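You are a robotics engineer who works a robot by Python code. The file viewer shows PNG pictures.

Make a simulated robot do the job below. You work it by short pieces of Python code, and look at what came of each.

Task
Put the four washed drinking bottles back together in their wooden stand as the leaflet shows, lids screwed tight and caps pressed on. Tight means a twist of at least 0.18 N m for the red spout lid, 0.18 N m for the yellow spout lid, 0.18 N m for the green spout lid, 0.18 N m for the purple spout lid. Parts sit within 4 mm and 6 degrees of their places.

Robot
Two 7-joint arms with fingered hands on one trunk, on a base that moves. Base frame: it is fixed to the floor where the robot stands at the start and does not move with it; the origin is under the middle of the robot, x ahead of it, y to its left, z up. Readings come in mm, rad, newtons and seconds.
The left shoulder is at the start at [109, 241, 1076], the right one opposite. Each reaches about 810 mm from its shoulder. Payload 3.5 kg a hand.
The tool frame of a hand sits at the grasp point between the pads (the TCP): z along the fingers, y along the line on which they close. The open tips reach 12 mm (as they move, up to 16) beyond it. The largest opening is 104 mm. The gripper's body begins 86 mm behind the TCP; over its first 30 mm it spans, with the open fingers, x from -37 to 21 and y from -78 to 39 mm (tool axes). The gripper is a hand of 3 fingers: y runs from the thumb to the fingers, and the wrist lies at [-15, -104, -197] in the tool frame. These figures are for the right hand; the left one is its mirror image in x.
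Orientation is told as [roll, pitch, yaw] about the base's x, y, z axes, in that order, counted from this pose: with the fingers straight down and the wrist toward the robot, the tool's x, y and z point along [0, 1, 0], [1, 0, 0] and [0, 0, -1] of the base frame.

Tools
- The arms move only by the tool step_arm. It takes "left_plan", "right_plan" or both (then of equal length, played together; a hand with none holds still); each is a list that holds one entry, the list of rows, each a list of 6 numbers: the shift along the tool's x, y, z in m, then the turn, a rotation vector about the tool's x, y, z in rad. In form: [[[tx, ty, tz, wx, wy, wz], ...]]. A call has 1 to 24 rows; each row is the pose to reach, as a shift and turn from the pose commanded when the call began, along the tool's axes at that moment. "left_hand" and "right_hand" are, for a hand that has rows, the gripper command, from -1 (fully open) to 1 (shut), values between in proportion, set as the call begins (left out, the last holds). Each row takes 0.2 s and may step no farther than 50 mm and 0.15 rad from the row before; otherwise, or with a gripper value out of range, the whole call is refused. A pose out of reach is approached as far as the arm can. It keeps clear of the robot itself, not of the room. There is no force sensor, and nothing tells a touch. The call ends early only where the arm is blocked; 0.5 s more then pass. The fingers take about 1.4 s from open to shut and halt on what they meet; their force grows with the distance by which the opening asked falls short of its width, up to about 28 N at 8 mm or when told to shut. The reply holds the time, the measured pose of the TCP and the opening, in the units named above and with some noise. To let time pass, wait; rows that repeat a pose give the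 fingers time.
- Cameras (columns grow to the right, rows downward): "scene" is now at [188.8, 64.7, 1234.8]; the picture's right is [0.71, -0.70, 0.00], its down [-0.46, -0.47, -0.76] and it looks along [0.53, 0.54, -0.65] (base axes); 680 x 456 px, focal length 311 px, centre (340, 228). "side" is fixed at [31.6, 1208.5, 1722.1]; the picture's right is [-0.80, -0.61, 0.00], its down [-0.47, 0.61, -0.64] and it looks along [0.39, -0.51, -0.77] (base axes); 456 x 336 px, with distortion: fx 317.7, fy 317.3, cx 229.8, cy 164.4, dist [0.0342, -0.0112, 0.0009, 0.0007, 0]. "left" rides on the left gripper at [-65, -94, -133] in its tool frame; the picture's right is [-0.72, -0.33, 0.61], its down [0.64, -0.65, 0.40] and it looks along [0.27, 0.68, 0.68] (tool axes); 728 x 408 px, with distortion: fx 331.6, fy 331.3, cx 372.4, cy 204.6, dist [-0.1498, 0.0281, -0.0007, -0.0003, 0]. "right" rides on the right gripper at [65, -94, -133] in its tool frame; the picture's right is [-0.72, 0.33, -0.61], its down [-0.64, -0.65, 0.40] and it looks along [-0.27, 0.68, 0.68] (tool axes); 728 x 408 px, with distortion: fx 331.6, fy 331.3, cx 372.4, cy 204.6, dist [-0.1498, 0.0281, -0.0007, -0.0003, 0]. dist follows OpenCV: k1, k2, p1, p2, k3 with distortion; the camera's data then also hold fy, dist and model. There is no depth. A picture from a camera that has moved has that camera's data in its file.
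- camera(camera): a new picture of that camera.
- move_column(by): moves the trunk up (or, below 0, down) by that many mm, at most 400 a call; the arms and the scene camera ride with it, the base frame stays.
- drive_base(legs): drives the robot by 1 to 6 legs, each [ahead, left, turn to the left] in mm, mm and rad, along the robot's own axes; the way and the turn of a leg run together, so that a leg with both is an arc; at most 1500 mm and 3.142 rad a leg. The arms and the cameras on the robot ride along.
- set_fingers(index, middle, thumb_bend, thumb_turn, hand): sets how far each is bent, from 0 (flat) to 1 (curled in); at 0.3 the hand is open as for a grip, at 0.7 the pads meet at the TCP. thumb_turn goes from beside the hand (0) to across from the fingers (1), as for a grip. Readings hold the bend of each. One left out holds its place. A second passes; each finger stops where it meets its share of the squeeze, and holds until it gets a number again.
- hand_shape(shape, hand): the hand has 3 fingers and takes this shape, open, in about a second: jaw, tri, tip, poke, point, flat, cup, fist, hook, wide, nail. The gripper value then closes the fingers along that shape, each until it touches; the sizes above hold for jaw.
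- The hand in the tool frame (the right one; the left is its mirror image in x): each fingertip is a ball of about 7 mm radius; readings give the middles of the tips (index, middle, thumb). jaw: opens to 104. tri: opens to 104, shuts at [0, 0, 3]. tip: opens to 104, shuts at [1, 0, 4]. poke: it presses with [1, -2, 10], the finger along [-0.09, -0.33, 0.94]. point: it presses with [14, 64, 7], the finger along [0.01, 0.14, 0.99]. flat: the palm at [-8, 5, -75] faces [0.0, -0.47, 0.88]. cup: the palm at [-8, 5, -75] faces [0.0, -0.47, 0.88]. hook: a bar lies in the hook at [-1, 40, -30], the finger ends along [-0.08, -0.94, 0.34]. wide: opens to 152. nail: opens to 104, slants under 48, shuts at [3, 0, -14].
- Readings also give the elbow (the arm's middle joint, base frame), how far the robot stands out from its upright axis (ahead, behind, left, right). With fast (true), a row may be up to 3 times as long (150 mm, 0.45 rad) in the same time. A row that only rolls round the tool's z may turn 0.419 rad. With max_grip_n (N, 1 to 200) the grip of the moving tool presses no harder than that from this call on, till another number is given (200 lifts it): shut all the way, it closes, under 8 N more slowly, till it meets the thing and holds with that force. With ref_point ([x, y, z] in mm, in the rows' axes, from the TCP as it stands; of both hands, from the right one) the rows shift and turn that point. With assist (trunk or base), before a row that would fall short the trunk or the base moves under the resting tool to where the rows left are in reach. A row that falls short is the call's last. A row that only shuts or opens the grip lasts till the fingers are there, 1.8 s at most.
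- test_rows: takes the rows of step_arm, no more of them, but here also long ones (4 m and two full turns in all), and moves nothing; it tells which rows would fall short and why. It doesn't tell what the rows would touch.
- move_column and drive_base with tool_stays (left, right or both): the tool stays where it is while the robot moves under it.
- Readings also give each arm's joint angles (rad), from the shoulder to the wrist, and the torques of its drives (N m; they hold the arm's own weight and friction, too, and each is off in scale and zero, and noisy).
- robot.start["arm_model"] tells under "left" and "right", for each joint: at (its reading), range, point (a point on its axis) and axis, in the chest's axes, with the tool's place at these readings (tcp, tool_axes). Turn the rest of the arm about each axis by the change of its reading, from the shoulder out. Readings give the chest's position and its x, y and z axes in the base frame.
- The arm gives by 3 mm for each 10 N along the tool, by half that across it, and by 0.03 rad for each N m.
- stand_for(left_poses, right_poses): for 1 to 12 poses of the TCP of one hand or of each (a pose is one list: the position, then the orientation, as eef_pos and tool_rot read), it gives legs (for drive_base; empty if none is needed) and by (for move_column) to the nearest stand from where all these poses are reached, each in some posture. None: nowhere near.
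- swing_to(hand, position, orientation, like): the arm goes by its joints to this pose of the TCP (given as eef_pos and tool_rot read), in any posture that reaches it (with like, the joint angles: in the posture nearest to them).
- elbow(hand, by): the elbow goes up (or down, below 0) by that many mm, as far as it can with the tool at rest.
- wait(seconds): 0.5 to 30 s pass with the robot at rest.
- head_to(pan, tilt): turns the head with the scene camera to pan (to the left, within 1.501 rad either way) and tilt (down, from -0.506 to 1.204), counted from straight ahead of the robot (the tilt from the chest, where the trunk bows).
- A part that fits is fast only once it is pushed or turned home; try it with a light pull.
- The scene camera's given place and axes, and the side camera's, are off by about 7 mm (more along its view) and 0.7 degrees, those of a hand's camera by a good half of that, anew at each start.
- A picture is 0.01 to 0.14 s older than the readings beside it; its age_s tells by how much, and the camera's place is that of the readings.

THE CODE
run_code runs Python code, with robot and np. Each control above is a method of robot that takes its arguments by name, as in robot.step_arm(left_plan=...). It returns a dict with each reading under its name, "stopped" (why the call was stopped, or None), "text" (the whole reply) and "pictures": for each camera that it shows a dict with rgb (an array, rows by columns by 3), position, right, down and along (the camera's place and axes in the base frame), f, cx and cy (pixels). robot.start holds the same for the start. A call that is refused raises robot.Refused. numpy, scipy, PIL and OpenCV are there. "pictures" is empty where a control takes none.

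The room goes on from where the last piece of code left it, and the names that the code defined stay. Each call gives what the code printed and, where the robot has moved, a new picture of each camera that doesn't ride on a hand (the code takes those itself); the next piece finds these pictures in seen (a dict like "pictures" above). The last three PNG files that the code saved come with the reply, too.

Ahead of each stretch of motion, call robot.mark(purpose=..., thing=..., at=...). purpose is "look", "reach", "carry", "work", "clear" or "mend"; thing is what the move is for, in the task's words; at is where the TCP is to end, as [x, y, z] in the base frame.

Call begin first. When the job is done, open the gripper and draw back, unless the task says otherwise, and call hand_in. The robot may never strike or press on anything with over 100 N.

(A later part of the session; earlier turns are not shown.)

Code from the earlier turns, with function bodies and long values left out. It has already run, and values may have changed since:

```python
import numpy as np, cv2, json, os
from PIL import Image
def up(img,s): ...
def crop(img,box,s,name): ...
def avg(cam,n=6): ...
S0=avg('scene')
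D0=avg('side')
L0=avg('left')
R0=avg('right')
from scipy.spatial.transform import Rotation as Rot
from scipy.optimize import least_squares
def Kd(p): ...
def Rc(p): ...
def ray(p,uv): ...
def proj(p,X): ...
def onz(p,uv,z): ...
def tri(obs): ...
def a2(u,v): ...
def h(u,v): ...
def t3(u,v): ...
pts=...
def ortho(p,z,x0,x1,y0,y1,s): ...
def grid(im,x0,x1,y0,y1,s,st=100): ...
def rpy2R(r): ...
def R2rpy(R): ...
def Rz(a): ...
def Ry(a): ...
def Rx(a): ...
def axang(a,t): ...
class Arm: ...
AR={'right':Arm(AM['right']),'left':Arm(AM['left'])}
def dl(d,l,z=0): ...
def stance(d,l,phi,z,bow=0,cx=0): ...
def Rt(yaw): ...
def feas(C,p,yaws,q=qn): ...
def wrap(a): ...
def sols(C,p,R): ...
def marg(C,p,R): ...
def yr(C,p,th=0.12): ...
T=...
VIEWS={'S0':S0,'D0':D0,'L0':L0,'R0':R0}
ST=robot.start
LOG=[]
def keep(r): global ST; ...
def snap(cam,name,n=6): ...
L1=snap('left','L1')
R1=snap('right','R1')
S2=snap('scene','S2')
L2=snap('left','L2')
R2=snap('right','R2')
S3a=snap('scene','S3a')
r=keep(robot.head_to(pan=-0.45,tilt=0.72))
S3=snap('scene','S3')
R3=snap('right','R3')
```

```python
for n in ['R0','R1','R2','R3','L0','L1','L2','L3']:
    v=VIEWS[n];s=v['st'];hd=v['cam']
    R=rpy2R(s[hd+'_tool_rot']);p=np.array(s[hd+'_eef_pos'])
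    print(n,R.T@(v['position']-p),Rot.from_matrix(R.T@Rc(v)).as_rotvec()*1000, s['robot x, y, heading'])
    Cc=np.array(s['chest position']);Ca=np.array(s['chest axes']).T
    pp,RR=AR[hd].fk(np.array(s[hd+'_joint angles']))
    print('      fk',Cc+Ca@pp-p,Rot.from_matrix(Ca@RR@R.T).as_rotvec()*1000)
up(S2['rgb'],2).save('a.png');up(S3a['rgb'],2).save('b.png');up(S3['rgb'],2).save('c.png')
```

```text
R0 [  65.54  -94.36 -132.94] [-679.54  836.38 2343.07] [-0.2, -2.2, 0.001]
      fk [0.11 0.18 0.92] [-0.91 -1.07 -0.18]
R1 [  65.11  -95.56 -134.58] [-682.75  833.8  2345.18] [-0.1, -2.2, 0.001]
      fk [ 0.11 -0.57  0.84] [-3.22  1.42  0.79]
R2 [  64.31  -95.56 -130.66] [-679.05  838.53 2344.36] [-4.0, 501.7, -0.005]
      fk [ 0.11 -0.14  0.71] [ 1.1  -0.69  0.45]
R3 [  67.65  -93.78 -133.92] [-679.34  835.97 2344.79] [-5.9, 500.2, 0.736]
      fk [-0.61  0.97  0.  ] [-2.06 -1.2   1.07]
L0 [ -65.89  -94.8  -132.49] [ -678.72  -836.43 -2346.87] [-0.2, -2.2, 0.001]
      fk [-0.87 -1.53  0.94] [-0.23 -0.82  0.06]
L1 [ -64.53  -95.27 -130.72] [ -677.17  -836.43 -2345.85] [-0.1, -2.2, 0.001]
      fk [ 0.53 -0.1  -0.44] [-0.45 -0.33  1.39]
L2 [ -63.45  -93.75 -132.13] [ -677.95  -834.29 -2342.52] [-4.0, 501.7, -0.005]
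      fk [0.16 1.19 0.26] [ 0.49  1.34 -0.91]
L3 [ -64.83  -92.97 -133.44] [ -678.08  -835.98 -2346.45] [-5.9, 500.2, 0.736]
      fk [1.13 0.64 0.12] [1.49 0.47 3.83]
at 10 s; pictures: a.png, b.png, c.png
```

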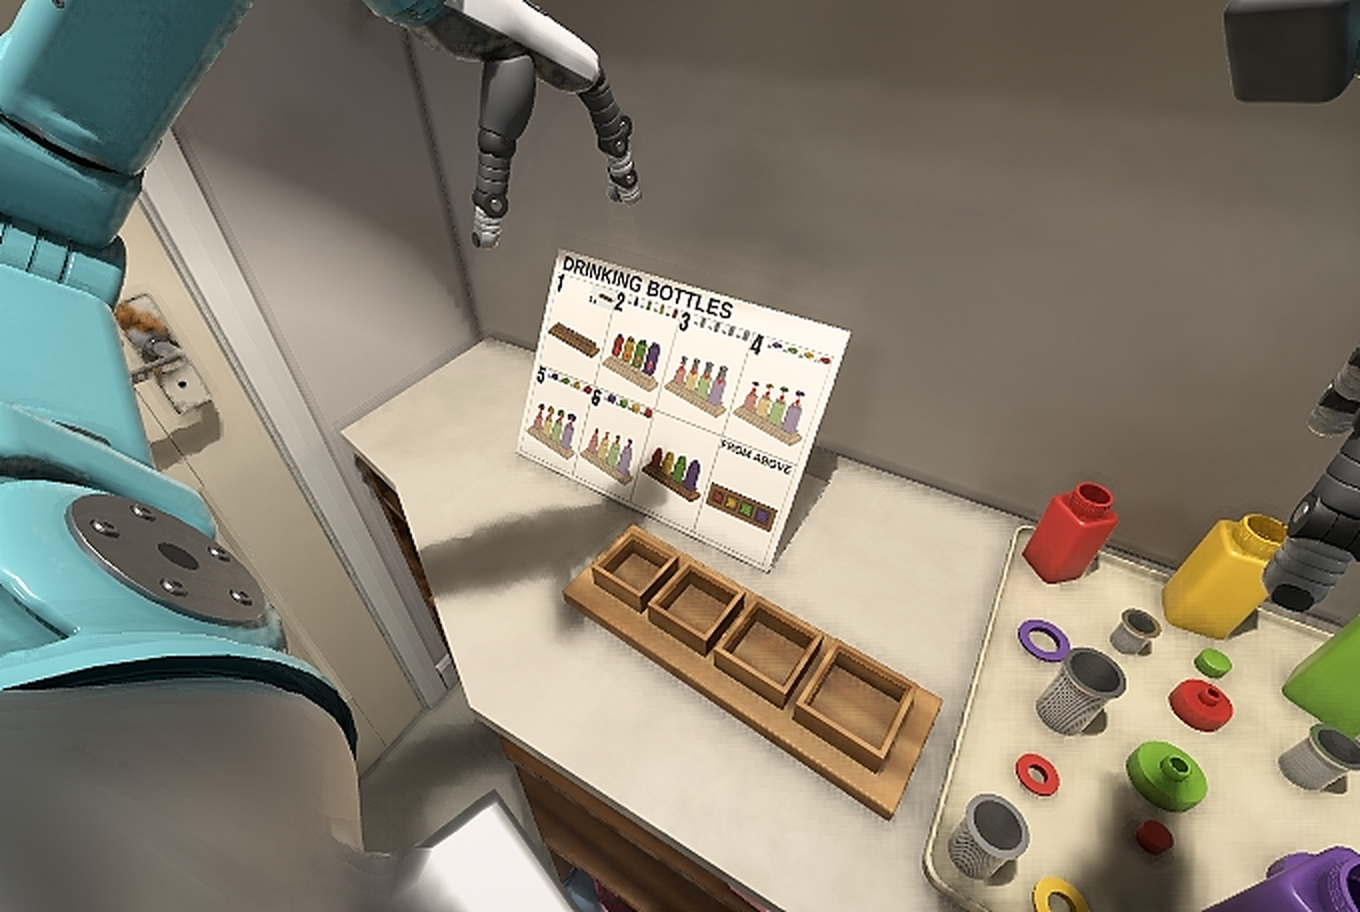

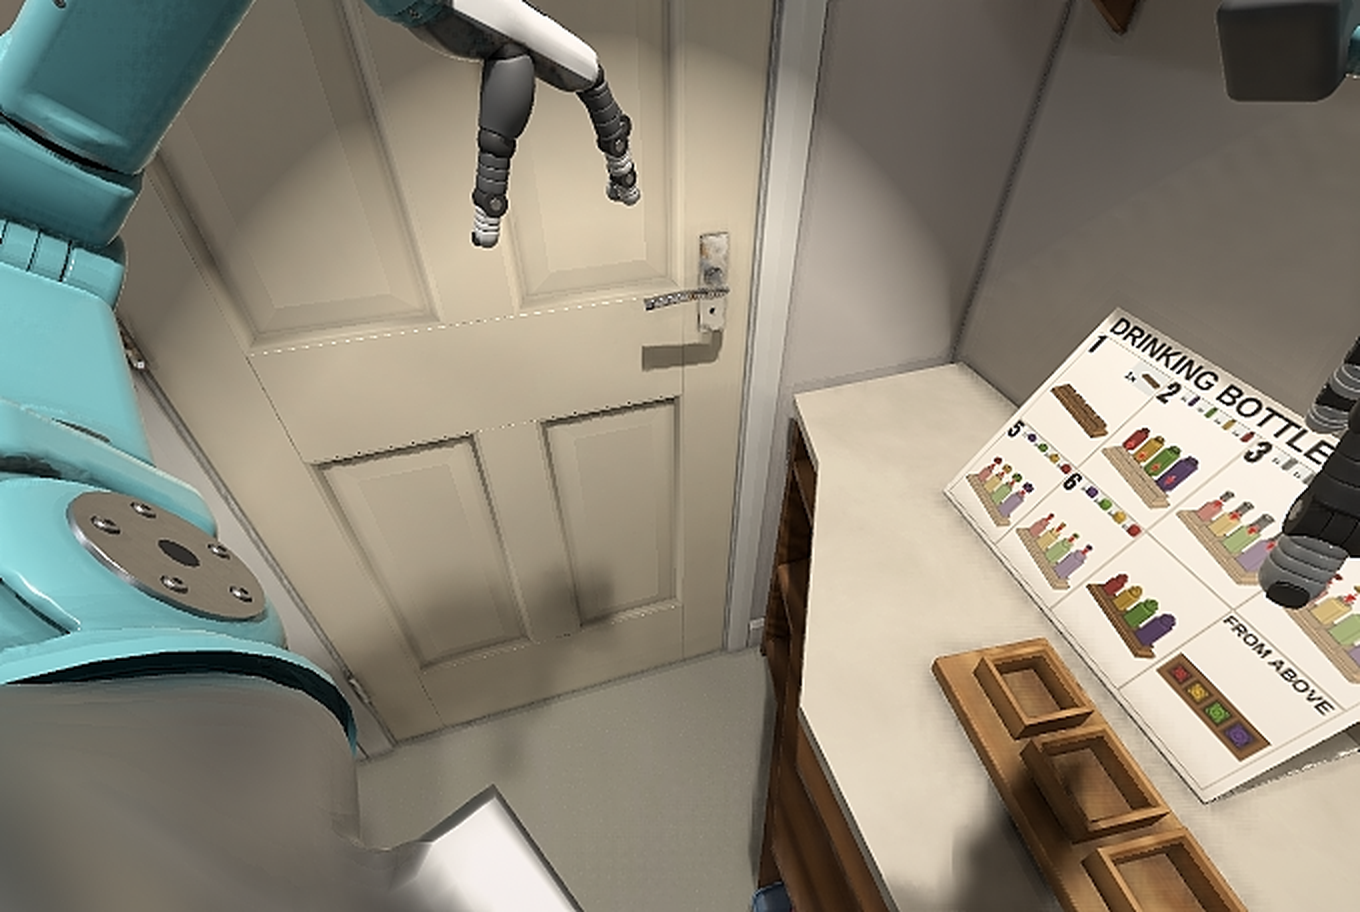

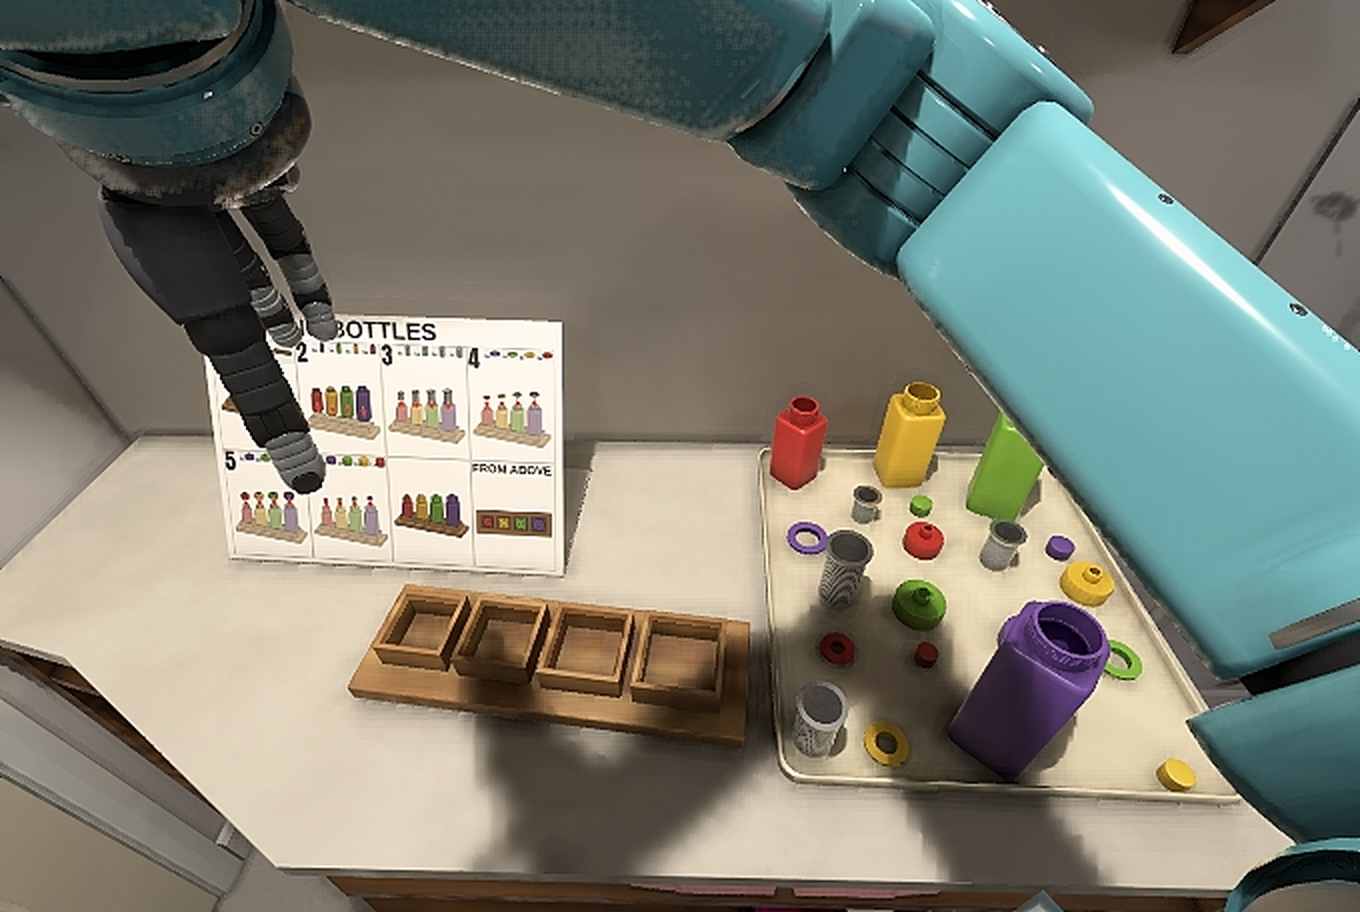

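```python
src=r'''
from scipy.ndimage import map_coordinates, gaussian_filter
from scipy.sparse import lil_matrix
CAL={c:np.zeros(6) for c in ['scene','side','left','right']}   # mount error: shift (mm) and turn (mrad) in camera axes
def cam(v,cal=None):
    if isinstance(v,str): v=VIEWS[v]
    c=CAL[v['cam']] if cal is None else cal
    if '_R' not in v: v['_R']=Rc(v)
    R=v['_R']; q=dict(v); q['position']=v['position']+R@c[:3]; R2=R@Rot.from_rotvec(c[3:]/1000).as_matrix()
    q['right'],q['down'],q['along']=R2.T; return q
def circ(r,z,n=36):
    a=np.arange(n)*2*np.pi/n; return np.c_[r*np.cos(a),r*np.sin(a),np.full(n,z)],np.c_[-np.sin(a),np.cos(a),np.zeros(n)]
def sil(r,z0,z1,c,n=4,xy=(0,0),r1=None):
    d=c[:2]-np.array(xy);D=np.linalg.norm(d);a0=np.arctan2(d[1],d[0]);da=np.arccos(min(1,r/D));P=[]
    r1=r if r1 is None else r1
    for s in(-1,1):
        for t in (np.arange(n)+.5)/n:
            rr=r+(r1-r)*t;P.append([xy[0]+rr*np.cos(a0+s*da),xy[1]+rr*np.sin(a0+s*da),z0+(z1-z0)*t])
    return np.array(P),np.tile([0,0,1.],(2*n,1))
def seg(a,b,n):
    a=np.array(a,float);b=np.array(b,float);t=(np.arange(n)+.7)/(n+.4);return a+t[:,None]*(b-a),np.tile((b-a)/np.linalg.norm(b-a),(n,1))
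def rect(cx,cy,hx,hy,z,nx,ny,ins=0):
    return [seg([cx-hx+ins,cy+s*hy,z],[cx+hx-ins,cy+s*hy,z],nx) for s in(-1,1)]+[seg([cx+s*hx,cy-hy+ins,z],[cx+s*hx,cy+hy-ins,z],ny) for s in(-1,1)]
def sd_cyl(P,r,z0,z1,ri=None):
    q=np.hypot(P[...,0],P[...,1]);d=np.maximum(q-r,np.maximum(z0-P[...,2],P[...,2]-z1))
    return d if ri is None else np.maximum(d,ri-q)
def sd_box(P,cx,cy,hx,hy,z0,z1,rc=0):
    a=np.abs(P[...,0]-cx)-hx+rc;b=np.abs(P[...,1]-cy)-hy+rc
    d=np.hypot(np.maximum(a,0),np.maximum(b,0))+np.minimum(np.maximum(a,b),0)-rc
    return np.maximum(d,np.maximum(z0-P[...,2],P[...,2]-z1))
def opose(o):
    R=Rot.from_rotvec([o.get('rx',0)/1000,o.get('ry',0)/1000,0]).as_matrix()@Rz(np.radians(o.get('yaw',0)))
    return np.array([o['x'],o['y'],o['z'] if 'z' in o else G['zt']]),R
def ledges(o,c):
    k=o['k']
    if k=='ring': E=[circ(o['R'],o['h']),circ(o['r'],o['h'],28),circ(o['R'],0),circ(o['r'],0,28)]
    if k=='cap': E=[circ(o['R'],o['h'],28),circ(o['R'],0,28),sil(o['R'],0,o['h'],c,3)]
    if k=='lid': E=[circ(o['R'],o['h']),circ(o['R'],0),sil(o['R'],0,o['h'],c,4),circ(o['sr'],o['H'],20),circ(o['sR'],o['H'],20),sil(o['sR'],o['h'],o['H'],c,3)]
    if k=='str': E=[circ(o['R'],o['H']),circ(o['r'],o['H'],28),circ(o['R'],o['H']-o['t']),circ(o['b'],0,28),sil(o['b'],0,o['H']-o['t'],c,8)]
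    if k=='bot':
        w=o['w']/2;rc=o['rc'];E=[circ(o['R'],o['H']),circ(o['r'],o['H']),sil(o['R'],o['h']+2,o['H'],c,3)]
        for sx in(-1,1):
            for sy in(-1,1): E.append(sil(rc,8,o['h']-8,c,10,(sx*(w-rc),sy*(w-rc))))
        # rounded top and bottom edges: outline of a level cylinder
        for zc in(rc,o['h']-rc):
            for n_,t_ in[((1,0),(0,1)),((-1,0),(0,1)),((0,1),(1,0)),((0,-1),(1,0))]:
                n_=np.array([*n_,0.]);t_=np.array([*t_,0.]);a=n_*(w-rc)+[0,0,zc];d=np.array([(c-a)@n_,(c-a)[2]]);a0=np.arctan2(d[1],d[0]);da=np.arccos(rc/np.linalg.norm(d))
                for s in(-1,1):
                    b=a+rc*(np.cos(a0+s*da)*n_+np.sin(a0+s*da)*np.array([0,0,1.]));E.append(seg(b-t_*(w-rc),b+t_*(w-rc),5))
    if k=='stand':
        E=rect(0,0,o['W']/2,o['L']/2,o['t'],8,24,2)+rect(0,0,o['W']/2,o['L']/2,0,8,24,2)
        for i in range(4):
            w=o['w%d'%i]/2;E+=rect(o['px'],o['p%d'%i],w,w,o['H'],7,7,1)+rect(o['px'],o['p%d'%i],w+o['wall'],w+o['wall'],o['H'],7,7,1)+rect(o['px'],o['p%d'%i],w,w,o['f'],5,5,3)
    return np.vstack([e[0] for e in E]),np.vstack([e[1] for e in E])
def lsdf(o,P):
    k=o['k']
    if k=='ring': return sd_cyl(P,o['R'],0,o['h'],o['r'])
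    if k=='cap': return sd_cyl(P,o['R'],0,o['h'])
    if k=='lid': return np.minimum(sd_cyl(P,o['R'],0,o['h']),sd_cyl(P,o['sR'],0,o['H'],o['sr']))
    if k=='str': return np.minimum(sd_cyl(P,o['R'],o['H']-o['t'],o['H'],o['r']),sd_cyl(P,o['b'],0,o['H'],o['r']))
    if k=='bot':
        rc=o['rc'];q=np.abs(P-[0,0,o['h']/2])-(np.array([o['w'],o['w'],o['h']])/2-rc)
        return np.minimum(np.linalg.norm(np.maximum(q,0),axis=-1)+np.minimum(q.max(-1),0)-rc,sd_cyl(P,o['R'],o['h']-5,o['H'],o['r']))
    if k=='stand':
        d=sd_box(P,0,0,o['W']/2,o['L']/2,0,o['t'])
        for i in range(4):
            w=o['w%d'%i]/2;d=np.minimum(d,np.maximum(sd_box(P,o['px'],o['p%d'%i],w+o['wall'],w+o['wall'],0,o['H']),-sd_box(P,o['px'],o['p%d'%i],w,w,o['f'],999)))
        return d
def edges(o,c):
    p,R=opose(o);P,T=ledges(o,R.T@(c-p));return P@R.T+p,T@R.T
STEP=np.r_[np.arange(.6,12,.6),np.arange(12,60,2.),np.arange(60,330,4.)]
def visible(P,c,objs,own):
    d=c-P;d/=np.linalg.norm(d,axis=1)[:,None];X=P[:,None]+d[:,None]*STEP[None,:,None];ok=np.ones(len(P),bool)
    for o in objs:
        p,R=opose(o);rad={'stand':220,'bot':210}.get(o['k'],90)
        if np.linalg.norm(np.cross(p-P,d),axis=1).min()>rad: continue
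        s=lsdf(o,(X-p)@R).min(1);ok&=s>(-.08 if o is own else 1.0)
    return ok
def inmask(v,uv):
    m=v.get('mask');H,W=v['rgb'].shape[:2]
    ok=(uv[:,0]>4)&(uv[:,0]<W-5)&(uv[:,1]>4)&(uv[:,1]<H-5)
    if m is not None: ok&=~m[np.clip(uv[:,1],0,H-1).astype(int),np.clip(uv[:,0],0,W-1).astype(int)]
    return ok
def front(q,P):
    Y=(P-q['position'])@np.array([q['right'],q['down'],q['along']]).T
    return (Y[:,2]>20)&(np.hypot(Y[:,0],Y[:,1])<1.65*Y[:,2])
def match(v,o,objs,win,thr=5):
    q=cam(v);P,T=edges(o,q['position']);idx=np.where(front(q,P))[0]
    if len(idx)==0: return None
    uv=proj(q,P[idx]);k=inmask(v,uv);idx=idx[k]
    if len(idx)==0: return None
    idx=idx[visible(P[idx],q['position'],objs,o)]
    if len(idx)<3: return None
    uv=proj(q,P[idx]);t=proj(q,P[idx]+.2*T[idx])-uv;t/=np.linalg.norm(t,axis=1)[:,None];n=np.c_[-t[:,1],t[:,0]]
    if '_f' not in v: v['_f']=gaussian_filter(v['rgb'].astype(float),(.5,.5,0))
    s=np.arange(-win-.5,win+.51,.25);prof=0
    for a in(-.8,0,.8):
        X=uv[:,None]+n[:,None]*s[None,:,None]+a*t[:,None]
        prof=prof+np.stack([map_coordinates(v['_f'][...,c],[X[...,1],X[...,0]],order=1,mode='nearest') for c in range(3)],-1)/3
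    g=np.linalg.norm(prof[:,4:]-prof[:,:-4],axis=-1);ss=s[2:-2]
    pk=(g[:,1:-1]>=g[:,:-2])&(g[:,1:-1]>=g[:,2:]);sc=np.where(pk,np.sqrt(g[:,1:-1])*np.exp(-.5*(ss[1:-1]/(.8*win))**2),0)
    j=sc.argmax(1)+1;i=np.arange(len(j));gm=g[i,j];den=g[i,j-1]-2*gm+g[i,j+1]
    off=ss[j]+.25*np.clip(.5*(g[i,j-1]-g[i,j+1])/np.where(den<-1e-6,den,-1e-6),-1,1)
    k=(gm>thr)&(sc.max(1)>0)
    if k.sum()<3: return None
    return idx[k],(uv+n*off[:,None])[k],n[k],np.sqrt(np.minimum(gm[k]/30,1))
def fit(pairs,free,wins=(3,2,1.5),cams=(),prior=None,verbose=True,extra=None):
    # pairs: list of (view name, object, occluders); free: list of (dict,key)
    for win in wins:
        M=[]
        for vn,o,occ in pairs:
            m=match(VIEWS[vn],o,occ,win)
            if m is not None: M.append((vn,o,m))
        var=list(free)+[(CAL[c],i) for c in cams for i in range(6)]
        def res1(vn,o,m,Q):
            q=Q[vn];P,_=edges(o,q['position']);return ((proj(q,P[m[0]])-m[1])*m[2]).sum(1)
        names=set(m[0] for m in M)
        for it in range(4):
            Q={n:cam(n) for n in names};r0=[res1(*m,Q) for m in M];ofs=np.r_[0,np.cumsum([len(r) for r in r0])];r=np.concatenate(r0)
            J=np.zeros((len(r),len(var)))
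            for j,(d,k) in enumerate(var):
                d[k]+=.05;iscam=isinstance(d,np.ndarray);Q2={n:cam(n) for n in names} if iscam else Q
                for a,m in enumerate(M):
                    if d is m[1] or (d is G and 'z' not in m[1]) or (iscam and d is CAL[VIEWS[m[0]]['cam']]): J[ofs[a]:ofs[a+1],j]=(res1(*m,Q2)-r0[a])/.05
                d[k]-=.05
            w=np.concatenate([m[2][3] for m in M])**2/(1+(r/(.25*win))**2)
            A=J.T@(J*w[:,None]);b=-J.T@(w*r)
            for j,(d,k) in enumerate(var):
                A[j,j]+=.01
                if isinstance(d,np.ndarray): A[j,j]+=.03;b[j]-=.03*d[k]
            if extra is not None:
                e0=extra();Je=np.zeros((len(e0),len(var)))
                for j,(d,k) in enumerate(var):
                    d[k]+=.05;Je[:,j]=(extra()-e0)/.05;d[k]-=.05
                A+=Je.T@Je;b-=Je.T@e0
            dx=np.linalg.solve(A,b)
            for (d,k),x in zip(var,dx): d[k]+=x
        if verbose: print('win',win,'n',len(r),'med',np.median(np.abs(r)).round(3))
    return M,r0,np.sqrt(np.diag(np.linalg.inv(A)))*.5
def overlay(vn,objs,name,box=None,s=3,occ=None):
    v=VIEWS[vn];q=cam(v);H,W=v['rgb'].shape[:2];box=box or(0,0,W,H);x0,y0,x1,y1=[int(b) for b in box];x0=max(x0,0);y0=max(y0,0);x1=min(x1,W);y1=min(y1,H)
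    im=cv2.resize(v['rgb'][y0:y1,x0:x1],None,fx=s,fy=s,interpolation=cv2.INTER_CUBIC)
    for o in objs:
        P,_=edges(o,q['position']);P=P[front(q,P)]
        if len(P)==0: continue
        P=P[visible(P,q['position'],occ or objs,o)]
        if len(P)==0: continue
        for u in proj(q,P): cv2.circle(im,(int(((u[0]-x0+.5)*s-.5)*16),int(((u[1]-y0+.5)*s-.5)*16)),18,(0,255,255),-1,cv2.LINE_AA,4)
    if name: Image.fromarray(im).save(name)
    return im
def show(o): return {k:(round(float(v),1) if not isinstance(v,str) else v) for k,v in o.items()}
'''
open('fitlib.py','w').write(src); exec(src)
# first: a point-based fit of the camera mounts
pts['rbot']+= [(R2,h(594,271)),(L2,h(1075,67)),(R3,h(937,703)),(S3,h(805,406)),(S2,h(1095,494))]
pts['ybot']+= [(R2,h(728,331)),(S3,h(925,391)),(L1,h(778,285))]
pts['gbot']+= [(R1,h(433,69)),(L1,h(868,199))]
pts['pbot']+= [(L1,h(1074,441)),(S3,h(1070,627))]
pts['yring']+= [(R2,h(470,701)),(L1,h(1053,633)),(S3,h(887,742))]
pts['rring']+= [(R2,h(473,575)),(L1,h(944,584)),(S3,h(837,647)),(L2,h(1401,208)),(S2,h(1038,774))]
pts['pring']= [(R2,h(513,423)),(L2,h(1218,173)),(R3,h(804,785)),(S2,h(1044,639)),(D0,t3(616,409)),(S3,h(807,536))]
pts['gring']+= [(R1,h(324,371)),(L1,h(1149,328))]
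pts['ycap']+= [(R1,h(251,483)),(L1,h(1274,389)),(R2,h(720,791)),(S3,h(1178,773))]
pts['sA']+=[(R2,h(406,661)),(L1,h(967,687)),(S2,h(997,824)),(S3,h(821,704))]
pts['sD']+=[(R2,h(544,477)),(L1,h(860,502)),(S2,h(1095,673)),(S3,h(850,547)),(L2,h(1314,113)),(R1,h(50,76))]
pts['sC']+=[(R2,h(606,407)),(L1,h(837,410)),(S2,h(1141,624)),(S3,h(867,495)),(L2,h(1211,81)),(R1,h(212,77))]
pts['sB']+=[(R2,h(718,519)),(L1,h(966,318)),(S3,h(1008,532)),(R1,h(318,193))]
pts['glid']+=[(R2,h(599,550)),(L1,h(959,455)),(S2,h(1178,764)),(L2,h(1390,83)),(R1,h(152,194))]
pts['plid']+=[(R2,h(686,631)),(L1,h(1073,386)),(R1,h(240,296))]
pts['st_near_r']+=[(R2,h(300,655)),(S2,h(893,800))]; pts['st_near_r']=pts['st_near_r'][:2]+[(R2,h(299,652))]
pts['st_near_l']+=[(R3,h(381,461)),(L2,h(1103,764)),(S2,h(563,589)),(S3,h(348,686)),(S3a,h(932,660))]
pts['st_far_l']=[(R3,h(515,426)),(L2,h(990,637)),(S2,h(634,526)),(S3a,h(1046,638)),(D0,t3(501,741))]
pts['st_far_r']=[(R2,h(380,507)),(L2,h(1318,282)),(S2,h(942,699)),(L1,h(862,645)),(S3,h(750,623))]
pts['leaf_br']+=[(R2,h(164,327)),(R3,h(618,573)),(L2,h(1094,461)),(S2,h(768,571)),(S3,h(563,575)),(S3a,h(1206,801))]
pts['leaf_tr']=[(L2,h(843,230)),(S2,h(851,331)),(S3,h(564,322)),(D0,t3(390,403))]
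pts['leaf_tl']=[(R3,h(672,60)),(S2,h(559,249)),(S3a,h(1116,307)),(D0,t3(42,778))]
pts['leaf_bl']+=[(R3,h(446,226)),(S2,h(516,454)),(S3a,h(943,492)),(S3,h(229,558))]
pts.pop('tab_br');pts.pop('tab_fr')
names=list(pts);X0=np.array([tri(pts[k])[0] for k in names]);cn=list(CAL)
def rr(x):
    cal={c:x[6*i:6*i+6] for i,c in enumerate(cn)};X=x[24:].reshape(-1,3);r=[x[:24]*np.tile([.12,.12,.12,.07,.07,.07],4)];Q={}
    for k,Xk in zip(names,X):
        for v,uv in pts[k]:
            if id(v) not in Q: Q[id(v)]=cam(v,cal[v['cam']])
            r.append(proj(Q[id(v)],Xk)-uv)
    return np.concatenate(r)
sol=least_squares(rr,np.r_[np.zeros(24),X0.ravel()],loss='soft_l1',f_scale=.7,max_nfev=30)
for i,c in enumerate(cn): CAL[c][:]=sol.x[6*i:6*i+6]
print(CAL,np.median(np.abs(sol.fun)),np.sort(np.abs(sol.fun))[-8:])
PX=dict(zip(names,sol.x[24:].reshape(-1,3)))
for k in names: print(k,PX[k])
```

```text
{'scene': array([ 5.9 ,  7.64, -1.8 ,  1.45,  0.49, -3.29]), 'side': array([-1.09,  0.33, -2.48,  2.01, -2.78,  7.6 ]), 'left': array([ 0.96, -0.25,  6.38,  3.62, -1.35,  2.15]), 'right': array([ 1.75, -0.33, -8.82, -0.5 , 11.33,  4.07])} 0.20404905452446087 [1.12 1.28 1.36 1.39 1.4  1.43 1.45 1.91]
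ycap [474.22 186.01 818.23]
gring [589.9  211.56 814.  ]
yring [428.58 441.55 813.67]
rring [518.79 497.36 813.14]
pbot [468.51 341.79 987.35]
gbot [804.24 320.47 970.35]
ybot [824.3  444.58 951.99]
rbot [782.6  585.98 931.26]
ylid [685.19 227.4  839.22]
plid [581.66 298.73 838.49]
rlid [698.05 410.08 840.84]
glid [599.3  414.31 838.26]
sA [415.82 510.13 873.16]
sB [697.79 326.02 861.22]
sC [728.35 486.72 847.27]
sD [594.52 505.19 889.28]
pcap [738.36 248.04 819.13]
gcap [762.78 413.94 821.56]
rcap [536.28 406.42 819.09]
st_near_r [389.65 572.51 820.69]
st_near_l [325.24 964.61 822.57]
leaf_br [529.16 825.63 804.6 ]
leaf_bl [ 434.37 1233.73  803.67]
pring [665.63 550.6  814.49]
st_far_l [453.42 986.44 821.11]
st_far_r [515.53 593.46 820.72]
leaf_tr [ 674.11  857.74 1065.26]
leaf_tl [ 575.71 1263.82 1068.72]
at 10 s; pictures: none, as the robot has not moved
```

```python
def pmask(shape,polys,dil=3):
    m=np.zeros(shape,np.uint8)
    for p in polys: cv2.fillPoly(m,[np.round(np.array(p)).astype(np.int32)],1)
    return cv2.dilate(m,np.ones((2*dil+1,2*dil+1),np.uint8))>0
HP=np.array([(730,395),(770,350),(830,318),(900,280),(935,260),(1000,268),(1100,308),(1290,365),(1345,410),(1500,370),(1500,816),(1170,816),(1040,690),(995,600),(850,685),(730,740),(715,765),(670,775),(625,805),(580,790),(578,730),(640,660),(690,635),(755,580),(790,500),(830,455),(800,452),(772,440),(770,420),(740,415)])/2
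MR=pmask((408,728),[HP]); ML=pmask((408,728),[np.c_[747-HP[:,0],HP[:,1]+4],np.c_[747-HP[:,0],HP[:,1]-5],[(380,370),(460,370),(460,408),(380,408)]])
for n in ['R0','R1','R2','R3']: VIEWS[n]['mask']=MR
for n in ['L0','L1','L2','L3']: VIEWS[n]['mask']=ML
S3['mask']=pmask((456,680),[np.array([(780,180),(900,280),(1215,670),(1185,720),(1270,830),(1220,912),(1360,912),(1360,0),(780,0)])/2])
S2['mask']=pmask((456,680),[np.array([(1260,590),(1310,615),(1360,550),(1360,340),(1300,420)])/2])
D0['mask']=pmask((336,456),[np.array([(815,290),(850,290),(950,320),(960,180),(820,230)])/3])
G={'zt':809.}
O={}
COL=['r','y','g','p']
for i,c in enumerate(COL):
    x,y,z=PX[c+'bot'];O[c+'bot']=dict(k='bot',x=x,y=y,yaw=[47,20,-5,55][i],w=[46,52,58,64][i],rc=5,H=z-809,h=z-809-19,R=[16,19,22,25][i],r=[13,16,19,22][i])
    x,y,z=PX[c+'ring'];O[c+'ring']=dict(k='ring',x=x,y=y,h=4,R=[17,20,23,26][i],r=[7.5,10,13,16][i])
    x,y,z=PX[c+'lid'];O[c+'lid']=dict(k='lid',x=x,y=y,h=18,H=30,R=[20,23,26,29][i],sR=[6.5,7,8,9][i],sr=[4,4.5,5.5,6.5][i])
    x,y,z=PX['s'+'CBAD'[i]];O[c+'str']=dict(k='str',x=x,y=y,H=z-809,t=2.5,R=[16,19,22,25][i],r=[11,14,17,20][i],b=[12,15,18,21][i])
    if c+'cap' in PX: x,y,z=PX[c+'cap'];O[c+'cap']=dict(k='cap',x=x,y=y,h=11,R=[10,11,12,13][i])
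cs=np.mean([PX[k] for k in ['st_near_r','st_near_l','st_far_l','st_far_r']],0)
O['stand']=dict(k='stand',x=cs[0],y=cs[1],z=805,yaw=9.2,W=129,L=398,t=16,H=50,f=16,wall=6,px=0,p0=135,p1=52,p2=-36,p3=-130,w0=52,w1=58,w2=64,w3=70)
objs=list(O.values())
overlay('R2',objs,'a.png',(0,110,420,408),3.5);overlay('L2',objs,'b.png',(470,0,728,400),3.5);overlay('L0',objs,'c.png',(300,0,700,380),3.5)
```

```text
at 10 s; pictures: a.png, b.png, c.png
```

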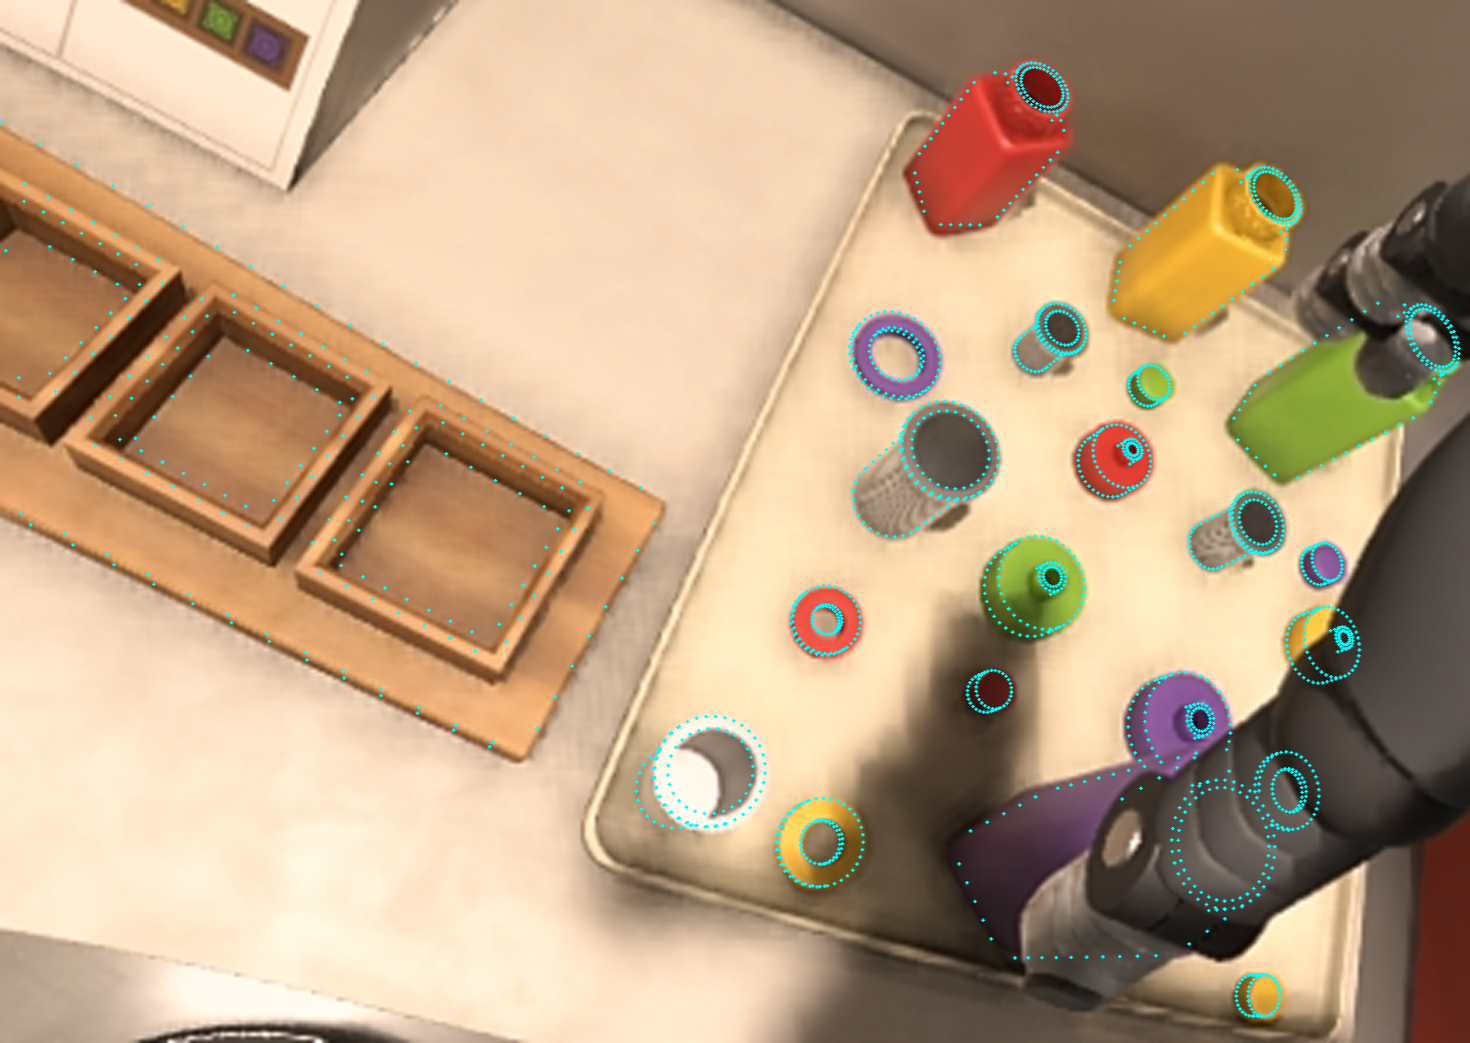

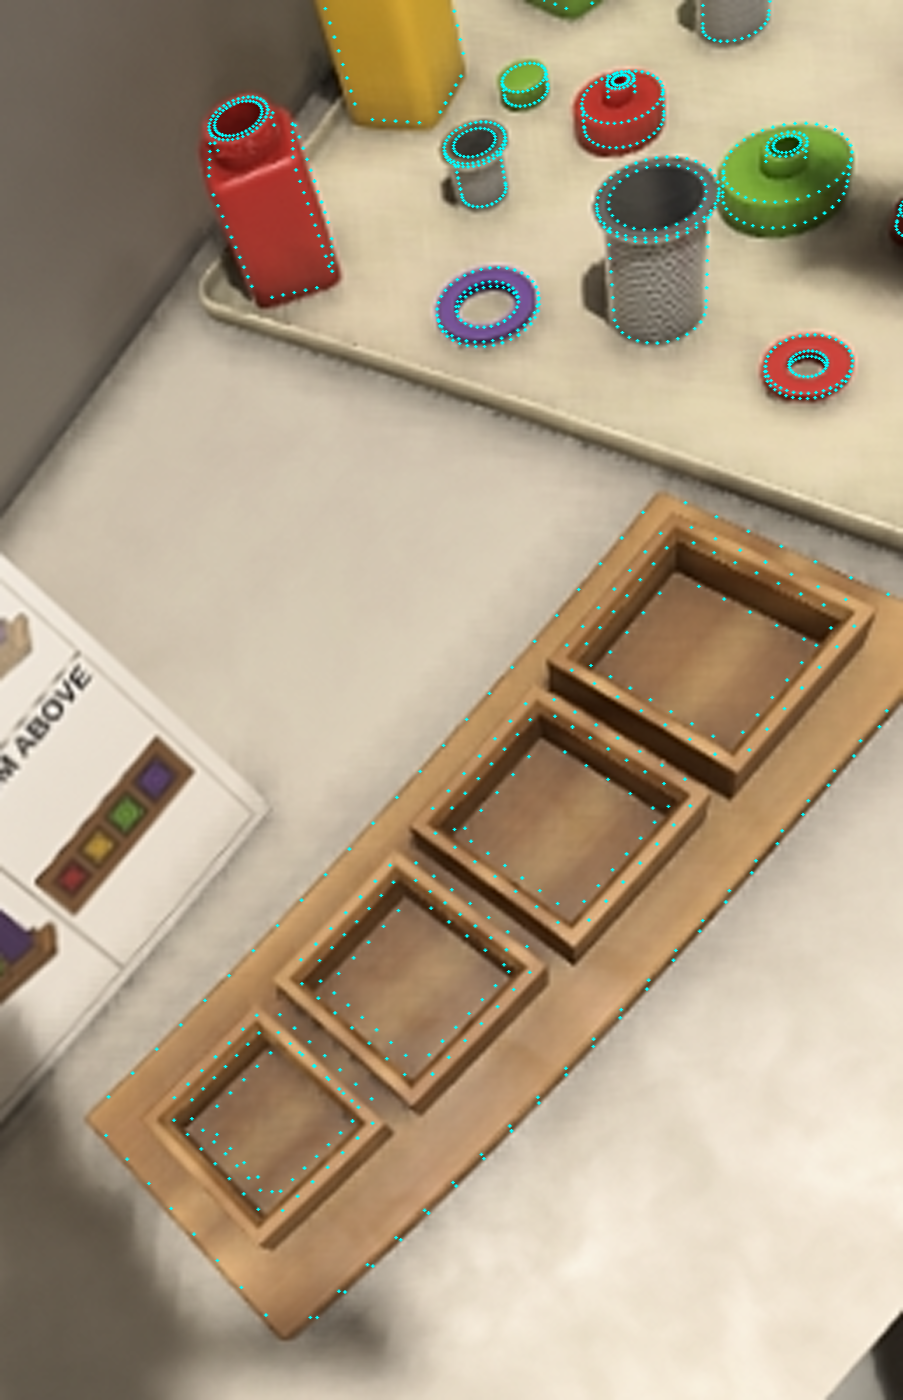

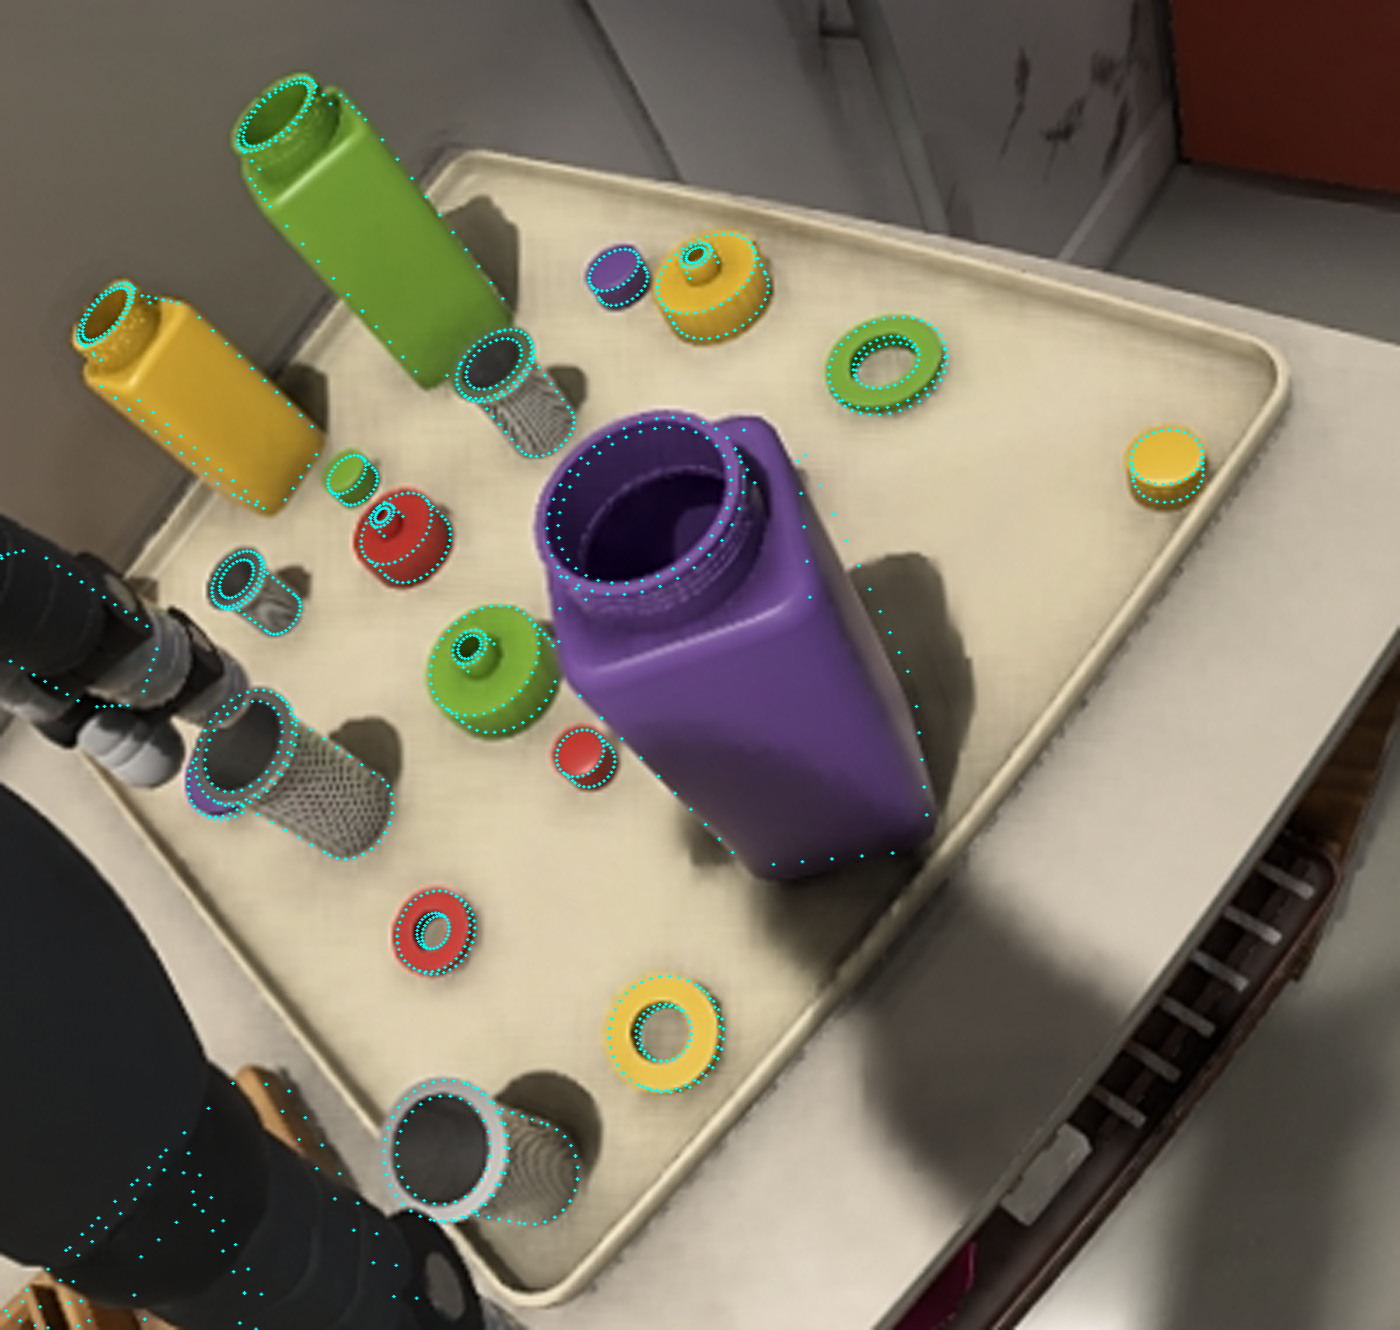

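```python
import time
t0=time.time()
O['stand'].update(w0=56,w1=62,w2=68,w3=74,p0=137,p1=53,H=47)
for c in COL: O[c+'bot']['w']+=2; O[c+'bot']['rc']=4
O['pbot']['yaw']=62
VS=['S0','D0','L0','R0','S1','L1','R1','S2','L2','R2','S3a','S3','R3']
def allfree(o,skip=()): return [(o,k) for k in o if k not in('k',)+tuple(skip)]
for n,o in O.items():
    fit([(v,o,objs) for v in VS],allfree(o,('t',) if o['k']=='str' else ('rc',)),wins=(5,4,3,2) if o['k'] in('bot','stand') else (2,),verbose=False)
print(time.time()-t0)
free=[(G,'zt')]+sum([allfree(o) for o in objs],[])
M,r0,sd=fit([(v,o,objs) for v in VS for o in objs],free,wins=(1.5,1.2),cams=list(CAL))
print(time.time()-t0,G,CAL,sd[-24:])
for n,o in O.items(): print(n,show(o))
overlay('R2',objs,'a.png',(0,110,420,408),3.5);overlay('L2',objs,'b.png',(470,0,728,400),3.5);overlay('L0',objs,'c.png',(300,0,700,380),3.5)
```

```text
27.72297716140747
win 1.5 n 17894 med 0.257
win 1.2 n 17592 med 0.217
56.885597705841064 {'zt': np.float64(805.6630350008405)} {'scene': array([ 6.45,  3.47, -0.26, -4.37, -1.45, -3.03]), 'side': array([-1.91,  1.36, -4.2 ,  2.84, -2.76,  6.48]), 'left': array([ 1.04,  0.7 ,  7.39,  4.12, -0.93,  1.41]), 'right': array([ 0.59, -0.09, -8.35,  1.26, 10.66,  5.23])} [0.17 0.92 0.79 0.25 0.22 0.12 0.94 1.17 1.08 0.85 0.78 0.58 0.74 0.51 0.82 0.25 0.23 0.12 0.76 0.51 0.82 0.26 0.27 0.16]
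rbot {'k': 'bot', 'x': 782.3, 'y': 587.6, 'yaw': 58.2, 'w': 51.3, 'rc': 5.3, 'H': 124.8, 'h': 105.1, 'R': 14.6, 'r': 14.6}
rring {'k': 'ring', 'x': 519.0, 'y': 498.2, 'h': 6.9, 'R': 17.7, 'r': 7.9}
rlid {'k': 'lid', 'x': 699.2, 'y': 411.8, 'h': 20.6, 'H': 33.5, 'R': 22.3, 'sR': 4.2, 'sr': 4.2}
rstr {'k': 'str', 'x': 728.7, 'y': 487.5, 'H': 40.7, 't': -0.1, 'R': 17.7, 'r': 12.5, 'b': 13.5}
rcap {'k': 'cap', 'x': 536.2, 'y': 406.7, 'h': 15.2, 'R': 10.9}
ybot {'k': 'bot', 'x': 825.0, 'y': 446.7, 'yaw': 19.5, 'w': 55.1, 'rc': 3.1, 'H': 144.5, 'h': 125.4, 'R': 16.9, 'r': 16.9}
yring {'k': 'ring', 'x': 428.9, 'y': 442.6, 'h': 7.6, 'R': 20.2, 'r': 10.5}
ylid {'k': 'lid', 'x': 685.2, 'y': 228.1, 'h': 21.5, 'H': 33.8, 'R': 24.8, 'sR': 5.0, 'sr': 5.1}
ystr {'k': 'str', 'x': 698.7, 'y': 327.0, 'H': 55.1, 't': 0.0, 'R': 20.2, 'r': 15.0, 'b': 16.0}
ycap {'k': 'cap', 'x': 474.8, 'y': 186.7, 'h': 14.4, 'R': 12.1}
gbot {'k': 'bot', 'x': 803.9, 'y': 321.8, 'yaw': -7.6, 'w': 61.3, 'rc': 6.7, 'H': 165.0, 'h': 147.1, 'R': 19.6, 'r': 19.7}
gring {'k': 'ring', 'x': 590.6, 'y': 212.7, 'h': 8.0, 'R': 22.7, 'r': 13.1}
glid {'k': 'lid', 'x': 599.1, 'y': 415.4, 'h': 20.3, 'H': 32.8, 'R': 27.2, 'sR': 6.3, 'sr': 6.3}
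gstr {'k': 'str', 'x': 415.7, 'y': 510.6, 'H': 68.2, 't': 1.5, 'R': 23.2, 'r': 17.5, 'b': 18.8}
gcap {'k': 'cap', 'x': 763.9, 'y': 414.3, 'h': 14.9, 'R': 13.2}
pbot {'k': 'bot', 'x': 469.5, 'y': 343.6, 'yaw': 63.9, 'w': 67.5, 'rc': 11.9, 'H': 183.3, 'h': 168.2, 'R': 22.7, 'r': 22.7}
pring {'k': 'ring', 'x': 666.6, 'y': 551.0, 'h': 7.2, 'R': 25.2, 'r': 15.2}
plid {'k': 'lid', 'x': 581.6, 'y': 300.1, 'h': 20.5, 'H': 33.0, 'R': 29.5, 'sR': 7.4, 'sr': 7.4}
pstr {'k': 'str', 'x': 595.7, 'y': 505.8, 'H': 82.2, 't': 3.3, 'R': 25.3, 'r': 20.1, 'b': 21.1}
pcap {'k': 'cap', 'x': 738.1, 'y': 248.3, 'h': 15.0, 'R': 14.1}
stand {'k': 'stand', 'x': 420.2, 'y': 781.1, 'z': 804.3, 'yaw': 9.5, 'W': 130.1, 'L': 399.5, 't': 18.3, 'H': 50.8, 'f': 14.5, 'wall': 4.9, 'px': -0.5, 'p0': 137.9, 'p1': 54.6, 'p2': -36.2, 'p3': -131.7, 'w0': 56.7, 'w1': 65.7, 'w2': 71.1, 'w3': 76.2}
at 10 s; pictures: a.png, b.png, c.png
```

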